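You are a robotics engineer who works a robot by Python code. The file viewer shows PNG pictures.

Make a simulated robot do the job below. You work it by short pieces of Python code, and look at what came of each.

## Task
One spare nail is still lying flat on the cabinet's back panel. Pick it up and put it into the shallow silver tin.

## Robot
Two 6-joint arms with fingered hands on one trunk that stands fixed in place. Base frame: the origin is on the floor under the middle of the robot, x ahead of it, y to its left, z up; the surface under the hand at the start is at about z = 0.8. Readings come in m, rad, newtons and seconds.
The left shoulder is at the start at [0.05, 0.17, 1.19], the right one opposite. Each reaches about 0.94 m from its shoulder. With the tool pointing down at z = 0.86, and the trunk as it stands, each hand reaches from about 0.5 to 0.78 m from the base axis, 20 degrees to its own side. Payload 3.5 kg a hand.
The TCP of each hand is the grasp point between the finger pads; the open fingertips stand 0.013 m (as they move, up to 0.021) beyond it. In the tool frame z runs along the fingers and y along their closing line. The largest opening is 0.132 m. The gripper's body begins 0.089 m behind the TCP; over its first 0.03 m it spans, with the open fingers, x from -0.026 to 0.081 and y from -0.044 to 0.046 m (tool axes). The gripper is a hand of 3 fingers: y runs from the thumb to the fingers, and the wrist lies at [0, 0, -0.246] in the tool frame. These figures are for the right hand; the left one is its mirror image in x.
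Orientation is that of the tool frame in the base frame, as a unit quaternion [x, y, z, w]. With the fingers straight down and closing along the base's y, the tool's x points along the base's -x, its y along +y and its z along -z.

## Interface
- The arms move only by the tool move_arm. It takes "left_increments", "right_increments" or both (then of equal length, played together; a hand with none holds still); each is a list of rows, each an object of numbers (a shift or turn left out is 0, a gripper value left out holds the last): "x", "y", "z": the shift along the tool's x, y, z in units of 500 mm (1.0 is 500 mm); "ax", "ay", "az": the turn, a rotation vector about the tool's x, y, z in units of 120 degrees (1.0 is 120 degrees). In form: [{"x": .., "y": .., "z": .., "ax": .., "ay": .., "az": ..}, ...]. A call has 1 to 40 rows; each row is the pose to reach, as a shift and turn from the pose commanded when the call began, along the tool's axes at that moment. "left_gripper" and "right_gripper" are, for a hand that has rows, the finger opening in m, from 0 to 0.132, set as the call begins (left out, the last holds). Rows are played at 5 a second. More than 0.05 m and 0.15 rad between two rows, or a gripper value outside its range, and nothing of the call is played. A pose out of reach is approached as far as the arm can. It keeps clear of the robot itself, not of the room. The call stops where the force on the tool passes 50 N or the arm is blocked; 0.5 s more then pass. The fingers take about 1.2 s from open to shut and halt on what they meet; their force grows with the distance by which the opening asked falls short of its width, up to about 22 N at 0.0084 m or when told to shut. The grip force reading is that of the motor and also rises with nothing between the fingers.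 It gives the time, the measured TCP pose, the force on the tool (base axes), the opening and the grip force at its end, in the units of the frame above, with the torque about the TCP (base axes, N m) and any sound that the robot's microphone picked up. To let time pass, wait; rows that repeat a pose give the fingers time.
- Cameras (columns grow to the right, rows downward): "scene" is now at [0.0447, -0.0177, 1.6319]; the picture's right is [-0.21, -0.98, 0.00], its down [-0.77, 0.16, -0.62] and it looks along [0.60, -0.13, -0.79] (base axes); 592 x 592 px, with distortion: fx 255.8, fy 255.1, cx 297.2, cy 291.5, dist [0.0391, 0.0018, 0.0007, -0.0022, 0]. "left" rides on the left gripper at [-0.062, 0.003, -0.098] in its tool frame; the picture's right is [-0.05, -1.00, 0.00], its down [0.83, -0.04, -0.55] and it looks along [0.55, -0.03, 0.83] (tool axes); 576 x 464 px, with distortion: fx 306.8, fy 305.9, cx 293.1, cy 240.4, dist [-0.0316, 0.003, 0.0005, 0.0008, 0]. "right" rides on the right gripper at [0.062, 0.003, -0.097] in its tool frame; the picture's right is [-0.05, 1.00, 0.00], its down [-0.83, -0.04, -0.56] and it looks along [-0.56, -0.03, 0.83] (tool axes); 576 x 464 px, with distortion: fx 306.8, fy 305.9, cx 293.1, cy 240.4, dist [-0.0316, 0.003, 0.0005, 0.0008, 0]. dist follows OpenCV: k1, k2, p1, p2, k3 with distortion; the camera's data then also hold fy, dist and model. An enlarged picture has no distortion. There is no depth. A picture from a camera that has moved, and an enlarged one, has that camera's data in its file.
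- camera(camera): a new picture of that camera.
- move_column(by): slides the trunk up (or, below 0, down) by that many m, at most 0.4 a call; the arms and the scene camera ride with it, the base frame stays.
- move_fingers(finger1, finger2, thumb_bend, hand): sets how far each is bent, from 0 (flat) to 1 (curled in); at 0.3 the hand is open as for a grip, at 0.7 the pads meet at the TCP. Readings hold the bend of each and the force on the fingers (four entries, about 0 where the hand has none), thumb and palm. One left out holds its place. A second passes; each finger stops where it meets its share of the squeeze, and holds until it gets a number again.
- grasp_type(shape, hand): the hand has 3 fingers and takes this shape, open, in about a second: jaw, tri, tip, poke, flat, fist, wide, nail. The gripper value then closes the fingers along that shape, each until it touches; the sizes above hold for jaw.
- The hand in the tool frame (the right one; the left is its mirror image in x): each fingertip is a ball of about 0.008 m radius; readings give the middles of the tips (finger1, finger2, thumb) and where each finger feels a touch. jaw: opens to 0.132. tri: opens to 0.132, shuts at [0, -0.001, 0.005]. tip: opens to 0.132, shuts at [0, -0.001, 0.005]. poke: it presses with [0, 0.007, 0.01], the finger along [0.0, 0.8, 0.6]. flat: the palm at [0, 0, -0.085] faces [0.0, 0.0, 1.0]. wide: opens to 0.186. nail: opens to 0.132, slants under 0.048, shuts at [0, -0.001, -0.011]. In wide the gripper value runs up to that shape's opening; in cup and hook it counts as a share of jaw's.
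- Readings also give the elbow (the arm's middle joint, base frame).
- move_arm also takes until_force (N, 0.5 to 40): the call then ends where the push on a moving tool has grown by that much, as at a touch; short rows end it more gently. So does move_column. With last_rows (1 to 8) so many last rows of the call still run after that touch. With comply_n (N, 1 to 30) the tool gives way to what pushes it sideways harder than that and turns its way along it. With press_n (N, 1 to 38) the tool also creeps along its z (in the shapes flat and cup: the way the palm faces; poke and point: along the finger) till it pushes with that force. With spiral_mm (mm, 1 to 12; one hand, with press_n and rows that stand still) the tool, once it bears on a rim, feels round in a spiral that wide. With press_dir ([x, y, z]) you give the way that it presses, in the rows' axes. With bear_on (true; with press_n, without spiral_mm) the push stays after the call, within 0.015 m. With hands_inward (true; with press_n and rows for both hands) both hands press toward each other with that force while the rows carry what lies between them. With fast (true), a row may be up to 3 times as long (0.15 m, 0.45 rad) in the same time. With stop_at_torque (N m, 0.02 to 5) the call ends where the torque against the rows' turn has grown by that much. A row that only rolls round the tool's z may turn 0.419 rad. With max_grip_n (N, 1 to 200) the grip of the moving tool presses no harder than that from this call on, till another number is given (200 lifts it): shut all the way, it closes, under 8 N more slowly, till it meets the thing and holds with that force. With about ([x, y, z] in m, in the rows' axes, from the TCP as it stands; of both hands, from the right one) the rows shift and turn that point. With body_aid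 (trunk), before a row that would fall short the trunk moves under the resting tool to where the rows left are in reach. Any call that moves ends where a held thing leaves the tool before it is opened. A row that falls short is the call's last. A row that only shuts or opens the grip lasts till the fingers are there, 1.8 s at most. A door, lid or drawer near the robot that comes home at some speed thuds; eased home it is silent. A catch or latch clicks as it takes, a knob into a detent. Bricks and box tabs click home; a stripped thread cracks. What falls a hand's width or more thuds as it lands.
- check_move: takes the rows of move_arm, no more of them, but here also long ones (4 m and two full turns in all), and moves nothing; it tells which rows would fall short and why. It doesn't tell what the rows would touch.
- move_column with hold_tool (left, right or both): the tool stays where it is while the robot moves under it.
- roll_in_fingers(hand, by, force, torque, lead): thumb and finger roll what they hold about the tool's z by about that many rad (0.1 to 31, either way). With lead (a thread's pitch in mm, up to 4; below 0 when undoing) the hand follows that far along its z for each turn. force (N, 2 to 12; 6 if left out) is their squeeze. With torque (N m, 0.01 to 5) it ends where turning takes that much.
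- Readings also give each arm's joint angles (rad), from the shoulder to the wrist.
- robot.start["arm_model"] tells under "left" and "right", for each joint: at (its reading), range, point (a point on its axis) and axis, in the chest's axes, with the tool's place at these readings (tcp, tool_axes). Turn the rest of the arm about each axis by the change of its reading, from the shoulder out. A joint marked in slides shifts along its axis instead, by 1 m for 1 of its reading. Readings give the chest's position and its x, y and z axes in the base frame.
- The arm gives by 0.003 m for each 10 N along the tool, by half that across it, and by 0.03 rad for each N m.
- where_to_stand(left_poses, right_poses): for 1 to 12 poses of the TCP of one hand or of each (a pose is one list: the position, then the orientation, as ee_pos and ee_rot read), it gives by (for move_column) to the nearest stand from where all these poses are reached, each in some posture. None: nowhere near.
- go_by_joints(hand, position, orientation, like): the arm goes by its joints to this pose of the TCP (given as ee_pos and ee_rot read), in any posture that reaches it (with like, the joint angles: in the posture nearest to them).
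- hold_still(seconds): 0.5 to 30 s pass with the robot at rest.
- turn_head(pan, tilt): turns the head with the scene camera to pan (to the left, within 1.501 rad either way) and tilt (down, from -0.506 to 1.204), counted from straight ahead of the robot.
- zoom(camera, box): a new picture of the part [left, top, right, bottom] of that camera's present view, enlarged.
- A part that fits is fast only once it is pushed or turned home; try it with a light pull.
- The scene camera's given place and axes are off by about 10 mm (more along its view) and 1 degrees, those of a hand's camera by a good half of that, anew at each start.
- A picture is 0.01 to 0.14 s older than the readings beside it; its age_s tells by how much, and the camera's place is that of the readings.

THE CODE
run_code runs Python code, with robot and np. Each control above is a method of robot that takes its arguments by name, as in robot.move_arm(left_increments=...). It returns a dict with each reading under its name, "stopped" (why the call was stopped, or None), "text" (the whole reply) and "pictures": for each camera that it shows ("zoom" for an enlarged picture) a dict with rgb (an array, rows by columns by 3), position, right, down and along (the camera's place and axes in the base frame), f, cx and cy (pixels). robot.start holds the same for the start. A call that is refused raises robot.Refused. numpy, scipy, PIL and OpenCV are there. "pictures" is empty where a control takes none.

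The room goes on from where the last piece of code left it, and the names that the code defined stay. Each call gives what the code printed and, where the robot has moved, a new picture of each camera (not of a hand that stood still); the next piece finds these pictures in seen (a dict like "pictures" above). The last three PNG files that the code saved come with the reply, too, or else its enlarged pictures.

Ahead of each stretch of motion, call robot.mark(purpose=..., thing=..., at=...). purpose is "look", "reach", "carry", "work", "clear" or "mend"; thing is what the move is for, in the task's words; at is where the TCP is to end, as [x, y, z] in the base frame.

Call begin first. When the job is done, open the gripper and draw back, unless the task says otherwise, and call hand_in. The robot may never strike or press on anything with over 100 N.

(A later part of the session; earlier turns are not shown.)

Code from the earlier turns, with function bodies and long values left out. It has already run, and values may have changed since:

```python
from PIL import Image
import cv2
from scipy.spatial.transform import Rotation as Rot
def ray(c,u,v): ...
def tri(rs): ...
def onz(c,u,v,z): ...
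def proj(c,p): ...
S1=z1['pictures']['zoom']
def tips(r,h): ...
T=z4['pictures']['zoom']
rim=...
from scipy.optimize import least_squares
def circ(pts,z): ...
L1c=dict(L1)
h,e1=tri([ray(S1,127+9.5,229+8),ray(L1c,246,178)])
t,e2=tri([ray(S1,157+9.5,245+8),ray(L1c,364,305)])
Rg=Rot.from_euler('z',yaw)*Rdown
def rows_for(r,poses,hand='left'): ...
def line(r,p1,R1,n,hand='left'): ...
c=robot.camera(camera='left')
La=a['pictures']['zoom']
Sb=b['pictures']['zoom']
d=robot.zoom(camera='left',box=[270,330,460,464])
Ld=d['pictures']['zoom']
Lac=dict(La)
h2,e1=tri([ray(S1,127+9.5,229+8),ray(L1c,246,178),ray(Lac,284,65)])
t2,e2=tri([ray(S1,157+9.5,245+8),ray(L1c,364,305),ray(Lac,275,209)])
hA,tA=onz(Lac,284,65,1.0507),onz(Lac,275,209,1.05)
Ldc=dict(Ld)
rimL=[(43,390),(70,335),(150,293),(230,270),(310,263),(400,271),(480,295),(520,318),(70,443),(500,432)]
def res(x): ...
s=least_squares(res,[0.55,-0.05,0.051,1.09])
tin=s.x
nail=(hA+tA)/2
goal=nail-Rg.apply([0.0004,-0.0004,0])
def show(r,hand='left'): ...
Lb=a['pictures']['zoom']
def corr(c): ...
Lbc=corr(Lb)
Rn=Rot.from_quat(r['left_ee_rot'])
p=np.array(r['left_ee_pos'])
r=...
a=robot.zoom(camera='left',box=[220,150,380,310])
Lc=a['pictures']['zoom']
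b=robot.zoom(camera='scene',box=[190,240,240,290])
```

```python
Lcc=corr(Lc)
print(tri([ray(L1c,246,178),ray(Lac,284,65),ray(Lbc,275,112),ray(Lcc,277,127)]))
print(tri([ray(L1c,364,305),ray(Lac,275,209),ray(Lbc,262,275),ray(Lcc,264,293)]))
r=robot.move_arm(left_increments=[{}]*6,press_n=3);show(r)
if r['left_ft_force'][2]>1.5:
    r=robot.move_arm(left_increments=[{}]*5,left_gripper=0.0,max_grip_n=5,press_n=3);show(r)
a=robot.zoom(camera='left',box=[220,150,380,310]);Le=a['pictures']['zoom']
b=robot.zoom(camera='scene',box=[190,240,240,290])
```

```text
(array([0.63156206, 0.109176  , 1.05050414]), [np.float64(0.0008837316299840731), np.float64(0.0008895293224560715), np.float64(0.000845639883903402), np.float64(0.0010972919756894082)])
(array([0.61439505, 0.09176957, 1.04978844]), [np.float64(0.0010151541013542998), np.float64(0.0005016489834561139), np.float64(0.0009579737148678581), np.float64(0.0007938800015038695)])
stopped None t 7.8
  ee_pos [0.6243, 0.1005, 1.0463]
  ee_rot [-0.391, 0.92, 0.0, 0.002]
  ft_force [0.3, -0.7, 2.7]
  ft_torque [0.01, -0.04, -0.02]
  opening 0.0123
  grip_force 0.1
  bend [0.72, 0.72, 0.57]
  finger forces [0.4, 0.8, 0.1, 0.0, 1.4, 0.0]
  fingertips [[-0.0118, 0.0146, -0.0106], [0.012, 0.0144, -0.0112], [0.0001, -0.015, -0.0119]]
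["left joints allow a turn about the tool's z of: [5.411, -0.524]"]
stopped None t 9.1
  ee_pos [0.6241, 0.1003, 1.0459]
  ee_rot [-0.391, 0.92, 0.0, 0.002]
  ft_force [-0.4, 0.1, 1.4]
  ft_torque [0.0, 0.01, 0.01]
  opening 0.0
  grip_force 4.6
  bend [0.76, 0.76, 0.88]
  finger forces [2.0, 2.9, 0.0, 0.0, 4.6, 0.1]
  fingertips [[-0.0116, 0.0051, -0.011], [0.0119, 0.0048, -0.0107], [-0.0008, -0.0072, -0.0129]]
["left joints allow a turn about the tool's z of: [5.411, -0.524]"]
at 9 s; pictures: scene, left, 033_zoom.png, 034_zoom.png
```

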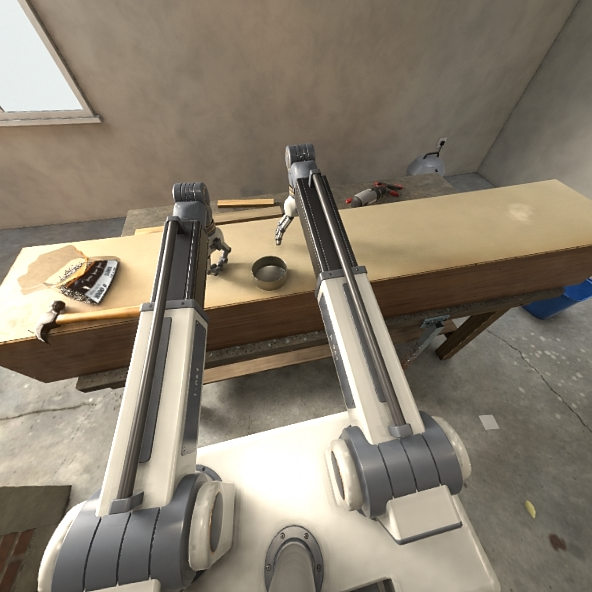

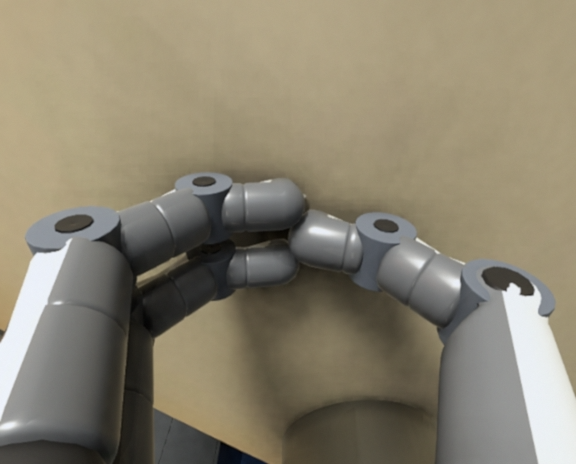

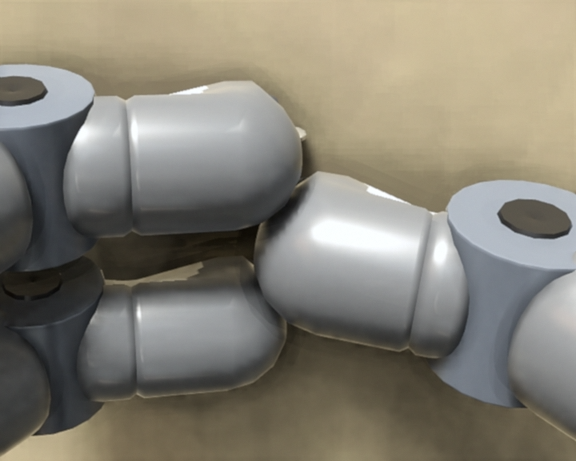

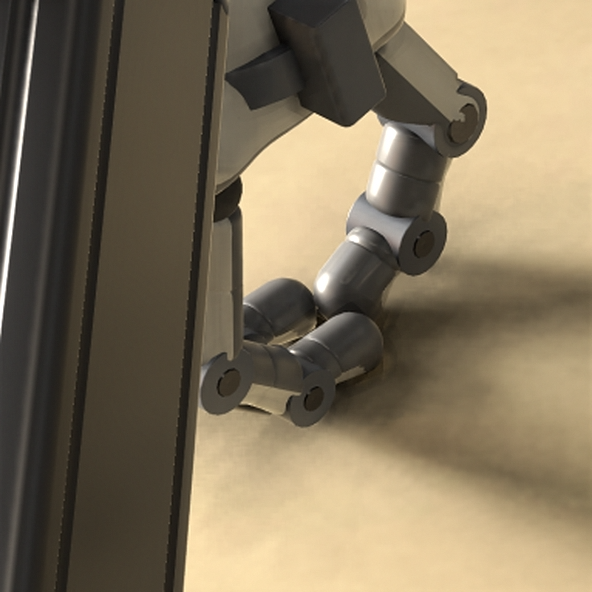

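```python
robot.mark(purpose='carry',thing='spare nail',at=[float(tin[0]),float(tin[1]),1.062])
r=robot.move_arm(left_increments=[{'z':-0.008*(i+1)/0.5} for i in range(5)]);show(r)
a=robot.zoom(camera='left',box=[220,130,380,290]);Lf=a['pictures']['zoom']
b=robot.zoom(camera='scene',box=[190,230,240,280])
```

```text
stopped None t 10.4
  ee_pos [0.6238, 0.1013, 1.0873]
  ee_rot [-0.391, 0.92, 0.0, 0.002]
  ft_force [1.0, 0.4, -0.4]
  ft_torque [-0.01, -0.04, -0.03]
  opening 0.0
  grip_force 5.0
  bend [0.76, 0.76, 0.88]
  finger forces [0.0, 0.0, 0.0, 0.0, 2.6, 0.0]
  fingertips [[-0.012, 0.0042, -0.012], [0.0119, 0.0041, -0.012], [0.0, -0.0052, -0.0125]]
["left joints allow a turn about the tool's z of: [5.411, -0.524]"]
at 10 s; pictures: scene, left, 037_zoom.png, 038_zoom.png
```

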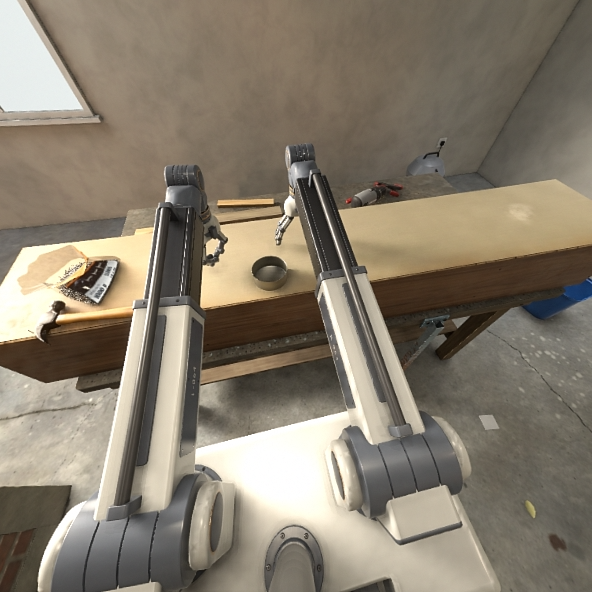

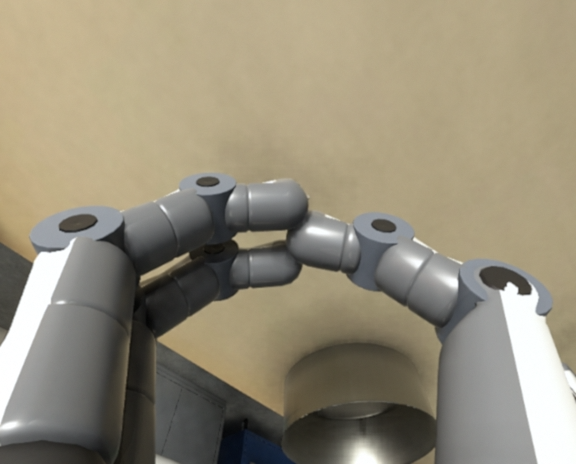

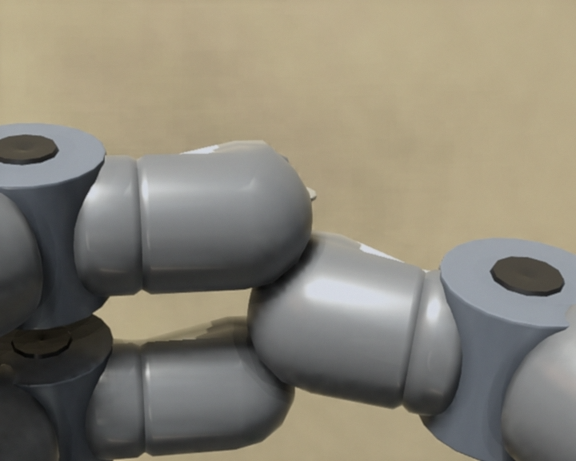

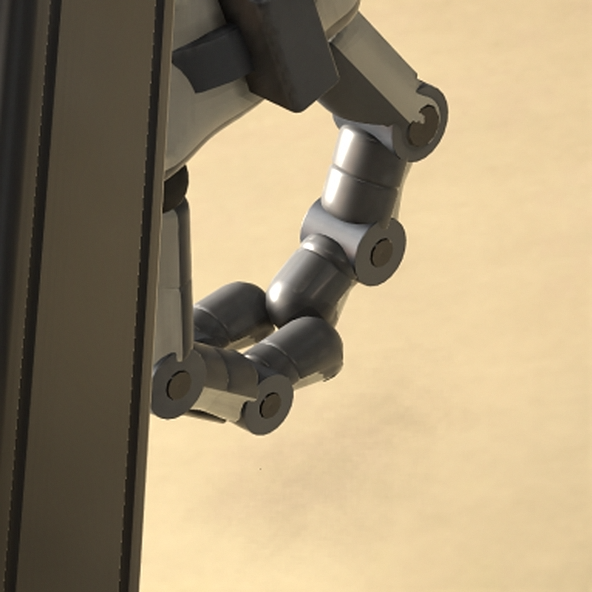

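```python
c=corr(seen['left']);Rn=Rot.from_quat(r['left_ee_rot']);p=np.array(r['left_ee_pos'])
def ontoolx(c,u,v,x):
    o,d=ray(c,u,v);o=Rn.inv().apply(o-p);d=Rn.inv().apply(d);return (o+d*(x-o[0])/d[0]).round(4)
for n,(u,v,x) in dict(f_dist=(207,181,-0.022),f_dist_out=(181,182,-0.022),f_mid=(77,223,-0.023),f_mid_out=(31,238,-0.023),f_mid_low=(70,208,-0.023),t_dist=(382,225,-0.011),t_dist_out=(414,228,-0.011),t_mid=(505,277,-0.012),t_mid_out=(551,295,-0.012),t_mid_low=(510,261,-0.012)).items():
    print(n,ontoolx(c,u,v,x))
a=robot.zoom(camera='left',box=[265,330,455,464]);Lg=a['pictures']['zoom']
Lgc=corr(Lg);im=Lg['rgb'].copy()
for th in np.linspace(0,2*np.pi,48,endpoint=False):
    for z in (tin[3],1.049):
        q=proj(Lgc,[tin[0]+tin[2]*np.cos(th),tin[1]+tin[2]*np.sin(th),z]);cv2.circle(im,(int(q[0]),int(q[1])),2,(255,0,0),-1)
Image.fromarray(im).save('tinfit.png')
print(robot.check_move(left_increments=rows_for(r,[([p[0],p[1],1.115],Rn),([tin[0],tin[1],1.115],Rn),([tin[0],tin[1],1.06],Rn)]))['text'])
```

```text
f_dist [-0.022   0.0248 -0.0171]
f_dist_out [-0.022   0.0315 -0.0186]
f_mid [-0.023   0.045  -0.0435]
f_mid_out [-0.023   0.0503 -0.0495]
f_mid_low [-0.023   0.0501 -0.0374]
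t_dist [-0.011  -0.0262 -0.0179]
t_dist_out [-0.011  -0.0357 -0.0188]
t_mid [-0.012  -0.05   -0.0415]
t_mid_out [-0.012  -0.0574 -0.0473]
t_mid_low [-0.012  -0.0552 -0.0349]
every row is in reach
left fingertips at the last pose, as now bent (base frame): [[0.553, -0.039, 1.071], [0.537, -0.057, 1.071], [0.552, -0.055, 1.072]]
at 10 s; pictures: scene, tinfit.png
```

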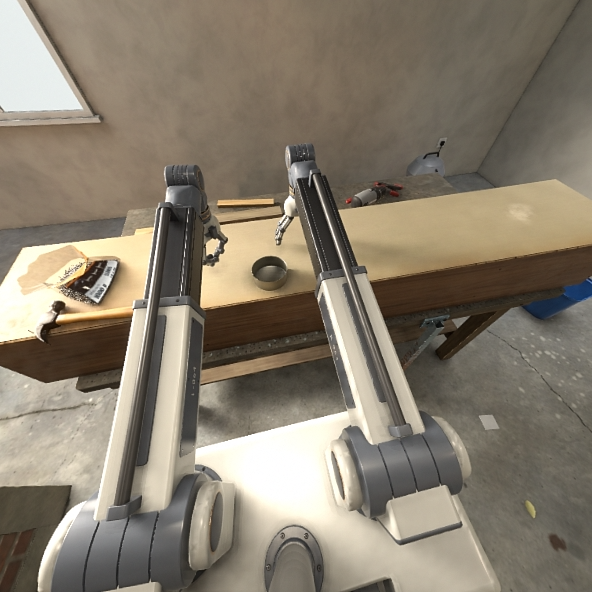

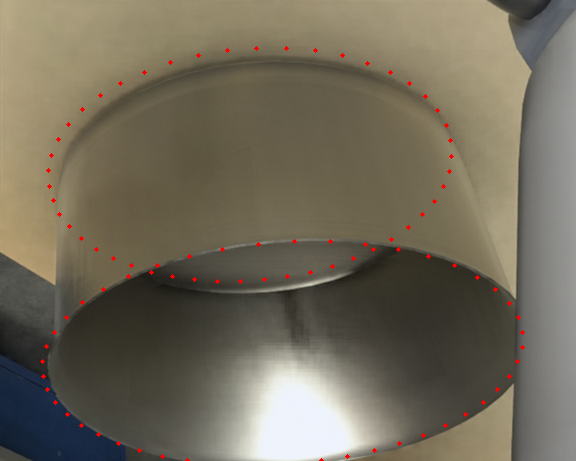

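```python
p0=np.array(r['left_ee_pos']);Rn=Rot.from_quat(r['left_ee_rot'])
over=np.array([tin[0],tin[1],1.104])
robot.mark(purpose='carry',thing='spare nail',at=[float(tin[0]),float(tin[1]),1.077])
n=10;P=[]
B=[p0,p0+[0,0,0.04],over+[0,0,0.025],over]
for i in range(n):
    s=(1-np.cos(np.pi*(i+1)/n))/2
    P.append(((1-s)**3*B[0]+3*s*(1-s)**2*B[1]+3*s*s*(1-s)*B[2]+s**3*B[3],Rn))
print(np.array([q for q,_ in P]).round(3))
r=robot.move_arm(left_increments=rows_for(r,P));show(r)
a=robot.zoom(camera='left',box=[130,70,460,335]);Lh=a['pictures']['zoom']
b=robot.zoom(camera='scene',box=[225,225,315,315])
```

```text
[[ 0.624  0.101  1.09 ]
 [ 0.622  0.097  1.098]
 [ 0.616  0.085  1.107]
 [ 0.603  0.06   1.116]
 [ 0.586  0.026  1.12 ]
 [ 0.57  -0.008  1.12 ]
 [ 0.557 -0.033  1.116]
 [ 0.551 -0.046  1.11 ]
 [ 0.549 -0.049  1.106]
 [ 0.549 -0.05   1.104]]
stopped None t 12.7
  ee_pos [0.5468, -0.0524, 1.1035]
  ee_rot [-0.391, 0.92, -0.002, 0.002]
  ft_force [0.0, 0.2, 0.0]
  ft_torque [-0.01, 0.0, -0.01]
  opening 0.0
  grip_force 4.6
  bend [0.76, 0.76, 0.88]
  finger forces [0.0, 0.0, 0.0, 0.2, 0.0, 0.1]
  fingertips [[-0.012, 0.0042, -0.012], [0.0119, 0.0041, -0.012], [0.0, -0.0052, -0.0125]]
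["left joints allow a turn about the tool's z of: [5.76, -0.175]"]
at 13 s; pictures: scene, left, 044_zoom.png, 045_zoom.png
```

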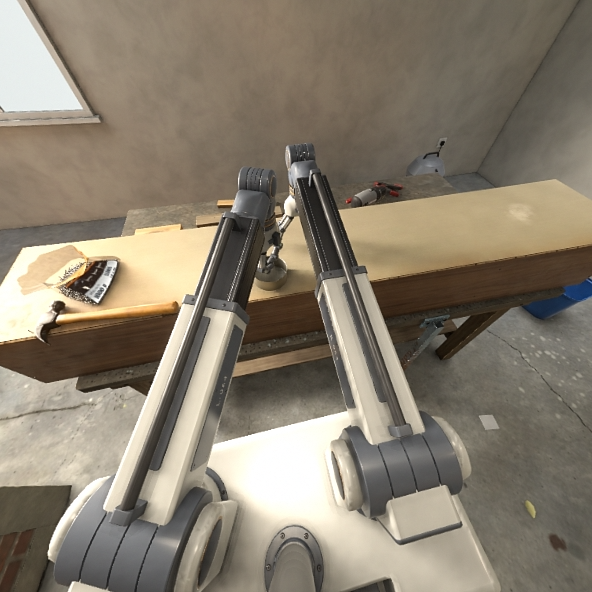

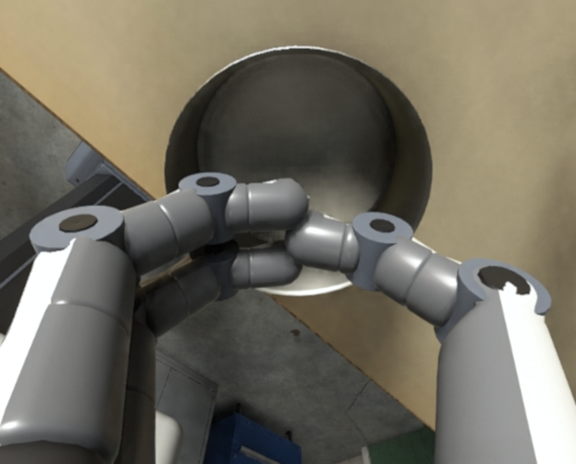

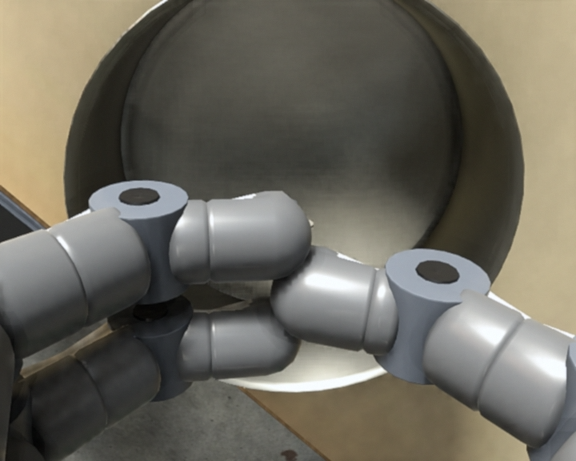

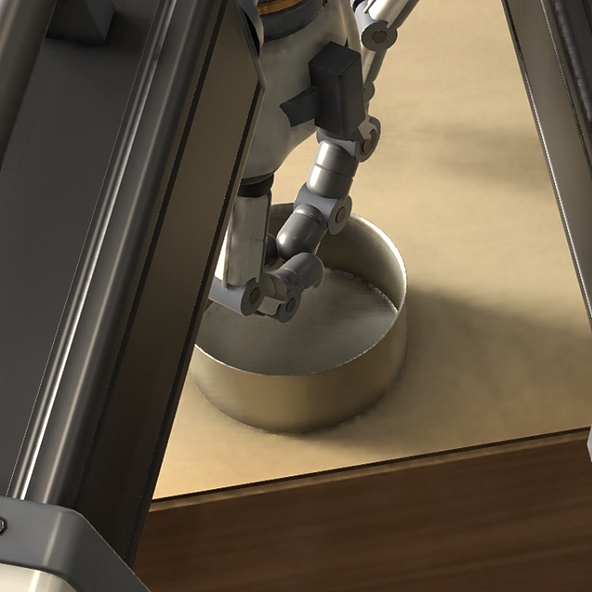

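```python
c=corr(seen['left']);Rn=Rot.from_quat(r['left_ee_rot']);p=np.array(r['left_ee_pos'])
pts=[(298,45),(165,168),(432,168),(308,296),(200,86),(400,87),(245,55),(355,57),(420,218),(352,286),(265,292)]
Pp=np.array([onz(c,u,v,tin[3])[:2] for u,v in pts])
s=least_squares(lambda x:np.linalg.norm(Pp-x[:2],axis=1)-x[2],[0.55,-0.05,0.05]);print(s.x.round(4),np.abs(s.fun).max())
print('tin centre in tool',Rn.inv().apply(np.r_[s.x[:2],tin[3]]-p))
assert np.linalg.norm(s.x[:2]-tin[:2])<0.006
goal=np.r_[s.x[:2],1.078]+Rn.apply([0,0.0005,0])
r=robot.move_arm(left_increments=rows_for(r,line(r,goal,Rn,5)),until_force=2.5);show(r)
a=robot.zoom(camera='left',box=[100,70,500,392])
b=robot.zoom(camera='scene',box=[235,235,305,305])
```

```text
[ 0.5505 -0.0487  0.0513] 0.0009266974615853504
tin centre in tool [-5.26428017e-03 -2.64730995e-05  1.06493801e-02]
stopped None t 14.4
  ee_pos [0.5516, -0.0467, 1.0775]
  ee_rot [-0.391, 0.92, -0.002, 0.002]
  ft_force [0.9, -1.0, 0.4]
  ft_torque [-0.03, -0.02, -0.01]
  opening 0.0
  grip_force 5.0
  bend [0.76, 0.76, 0.88]
  finger forces [0.1, 0.1, 0.0, 0.0, 0.0, 0.0]
  fingertips [[-0.012, 0.0042, -0.012], [0.0119, 0.0041, -0.012], [0.0, -0.0052, -0.0125]]
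["left joints allow a turn about the tool's z of: [5.76, -0.175]"]
at 14 s; pictures: scene, left, 048_zoom.png, 049_zoom.png
```

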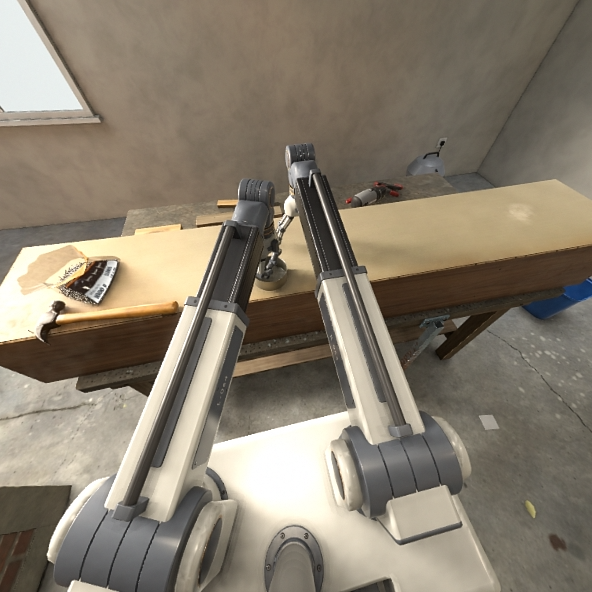

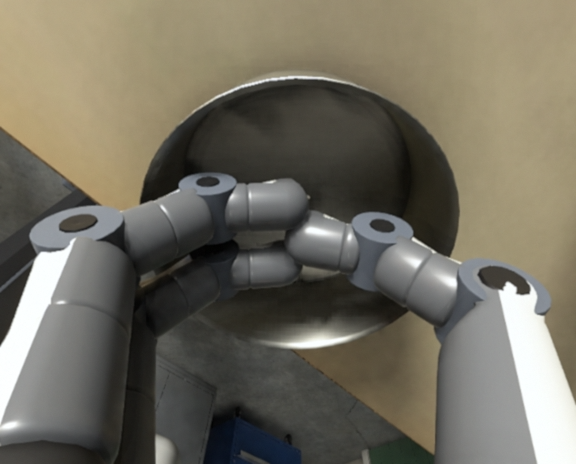

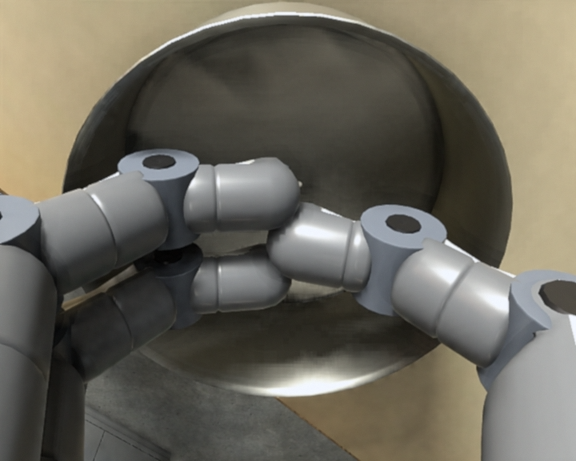

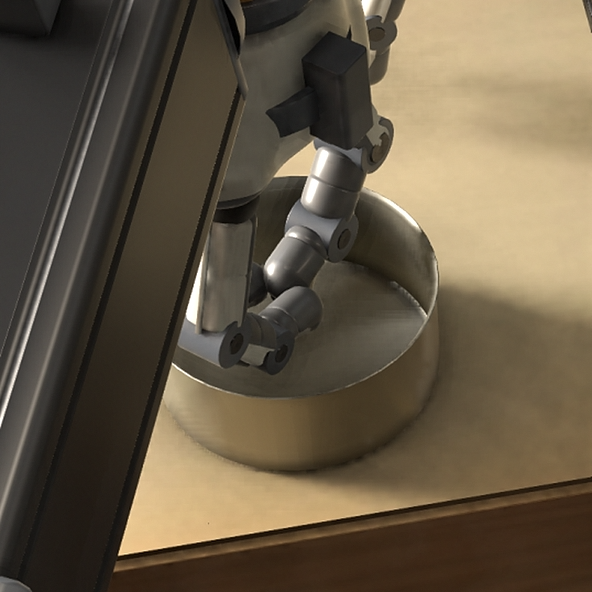

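```python
p=np.array(r['left_ee_pos'])
robot.mark(purpose='clear',thing='spare nail',at=[float(p[0]),float(p[1]),float(p[2])])
r=robot.move_arm(left_increments=[{}]*2,left_gripper=0.007);show(r)
a=robot.zoom(camera='left',box=[170,70,430,280])
b=robot.zoom(camera='scene',box=[240,243,300,303])
```

```text
stopped None t 15.6
  ee_pos [0.5515, -0.0469, 1.0777]
  ee_rot [-0.391, 0.92, -0.002, 0.002]
  ft_force [0.2, 0.4, -0.4]
  ft_torque [0.01, 0.0, 0.03]
  opening 0.005
  grip_force 0.1
  bend [0.73, 0.73, 0.89]
  finger forces [0.0, 0.1, 0.0, 0.0, 0.1, 0.1]
  fingertips [[-0.0125, 0.0113, -0.01], [0.0118, 0.0108, -0.0097], [0.0002, -0.012, -0.012]]
["left joints allow a turn about the tool's z of: [5.76, -0.175]"]
at 16 s; pictures: scene, left, 052_zoom.png, 053_zoom.png
```

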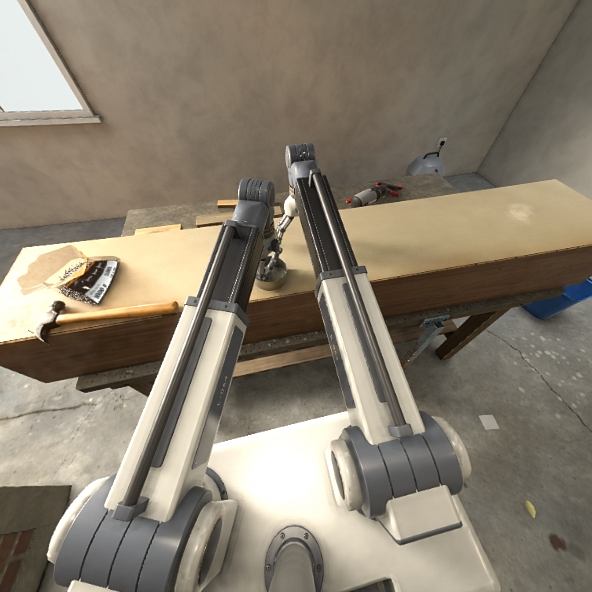

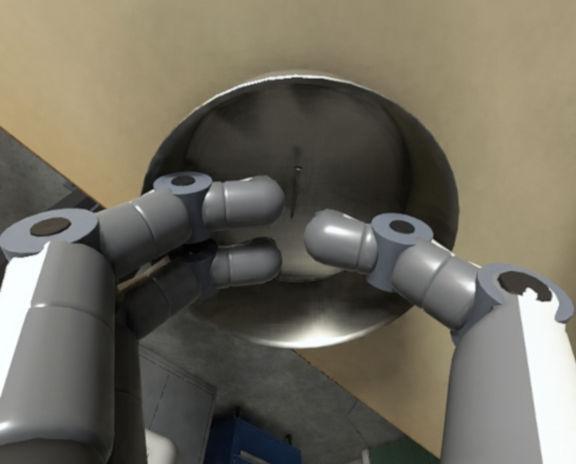

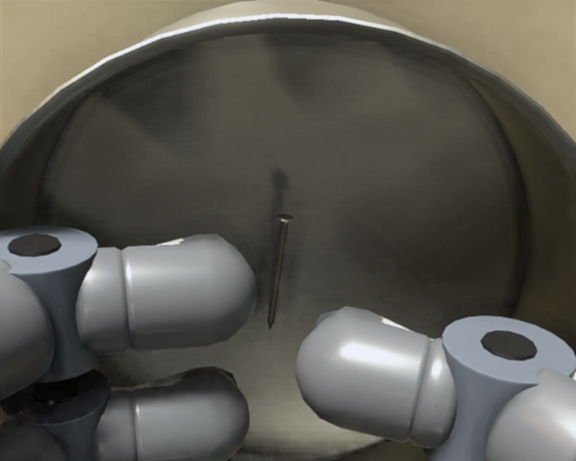

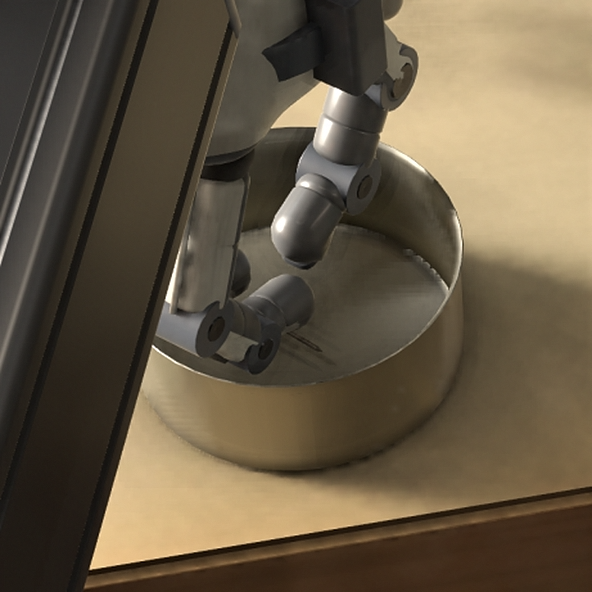

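```python
p=np.array(r['left_ee_pos']);Rn=Rot.from_quat(r['left_ee_rot'])
end=np.array([0.60,0.12,1.15])
robot.mark(purpose='clear',thing='shallow silver tin',at=[float(v) for v in end])
P=[(p+[0,0,dz],Rn) for dz in (0.008,0.024,0.042)]
r=robot.move_arm(left_increments=rows_for(r,P));show(r)
assert r['stopped'] is None and r['left_ee_pos'][2]>1.113
p=np.array(r['left_ee_pos']);n=8;P=[]
B=[p,p+[0,0.01,0.025],end+[-0.012,-0.04,0],end]
for i in range(n):
    s=(1-np.cos(np.pi*(i+1)/n))/2
    P.append(((1-s)**3*B[0]+3*s*(1-s)**2*B[1]+3*s*s*(1-s)*B[2]+s**3*B[3],Rn))
Q=np.array([p]+[q for q,_ in P]);print(np.linalg.norm(np.diff(Q,axis=0),axis=1).round(3))
r=robot.move_arm(left_increments=rows_for(r,P),left_gripper=0.132);show(r)
b=robot.zoom(camera='scene',box=[240,243,300,303])
b=robot.zoom(camera='scene',box=[0,170,300,400])
```

```text
stopped None t 16.7
  ee_pos [0.5503, -0.0473, 1.1199]
  ee_rot [-0.391, 0.92, -0.002, 0.002]
  ft_force [-0.1, -0.3, 0.1]
  ft_torque [0.02, -0.02, 0.0]
  opening 0.005
  grip_force 0.2
  bend [0.73, 0.73, 0.89]
  finger forces [0.0, 0.1, 0.0, 0.0, 0.1, 0.0]
  fingertips [[-0.0125, 0.0113, -0.01], [0.0118, 0.0108, -0.0097], [0.0002, -0.012, -0.012]]
["left joints allow a turn about the tool's z of: [5.76, -0.175]"]
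[0.003 0.012 0.026 0.04  0.043 0.033 0.018 0.005]
stopped None t 18.7
  ee_pos [0.6009, 0.1217, 1.152]
  ee_rot [-0.391, 0.92, -0.003, 0.001]
  ft_force [-0.7, 0.6, -0.4]
  ft_torque [-0.01, -0.01, -0.01]
  opening 0.1311
  grip_force 0.1
  bend [0.3, 0.3, 0.31]
  finger forces [0.0, 0.0, 0.1, 0.1, 0.0, 0.0]
  fingertips [[-0.0123, 0.0738, 0.0049], [0.0119, 0.0738, 0.0049], [0.0, -0.075, 0.0039]]
["left joints allow a turn about the tool's z of: [5.411, -0.524]"]
at 19 s; pictures: scene, left, 057_zoom.png, 058_zoom.png
```

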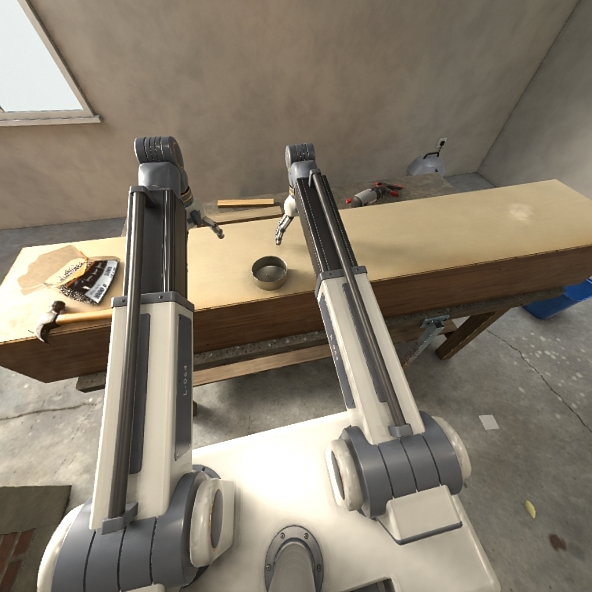

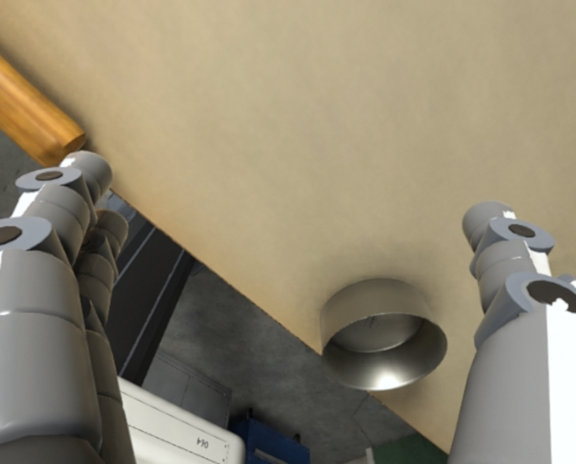

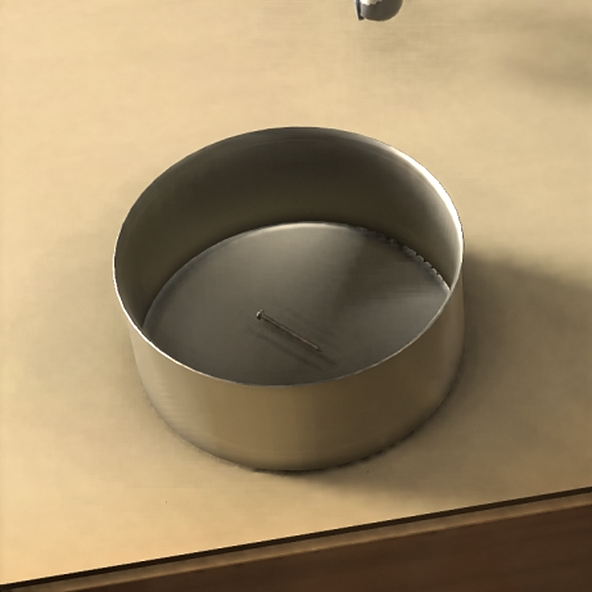

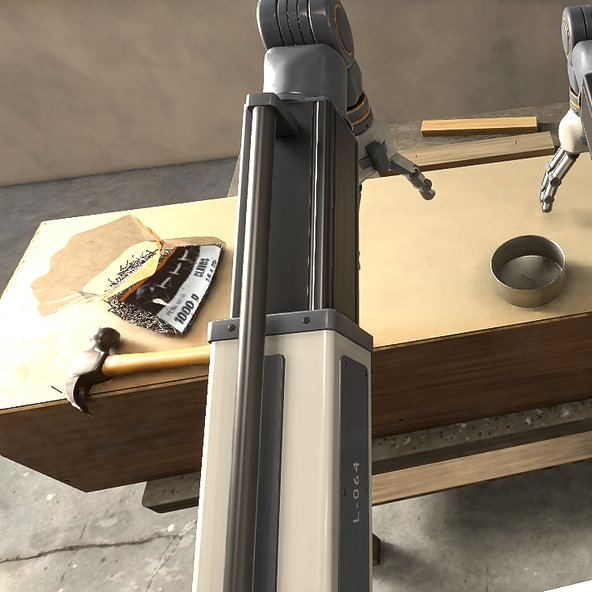

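Request:
hand_in()

```text
Handed in.
```

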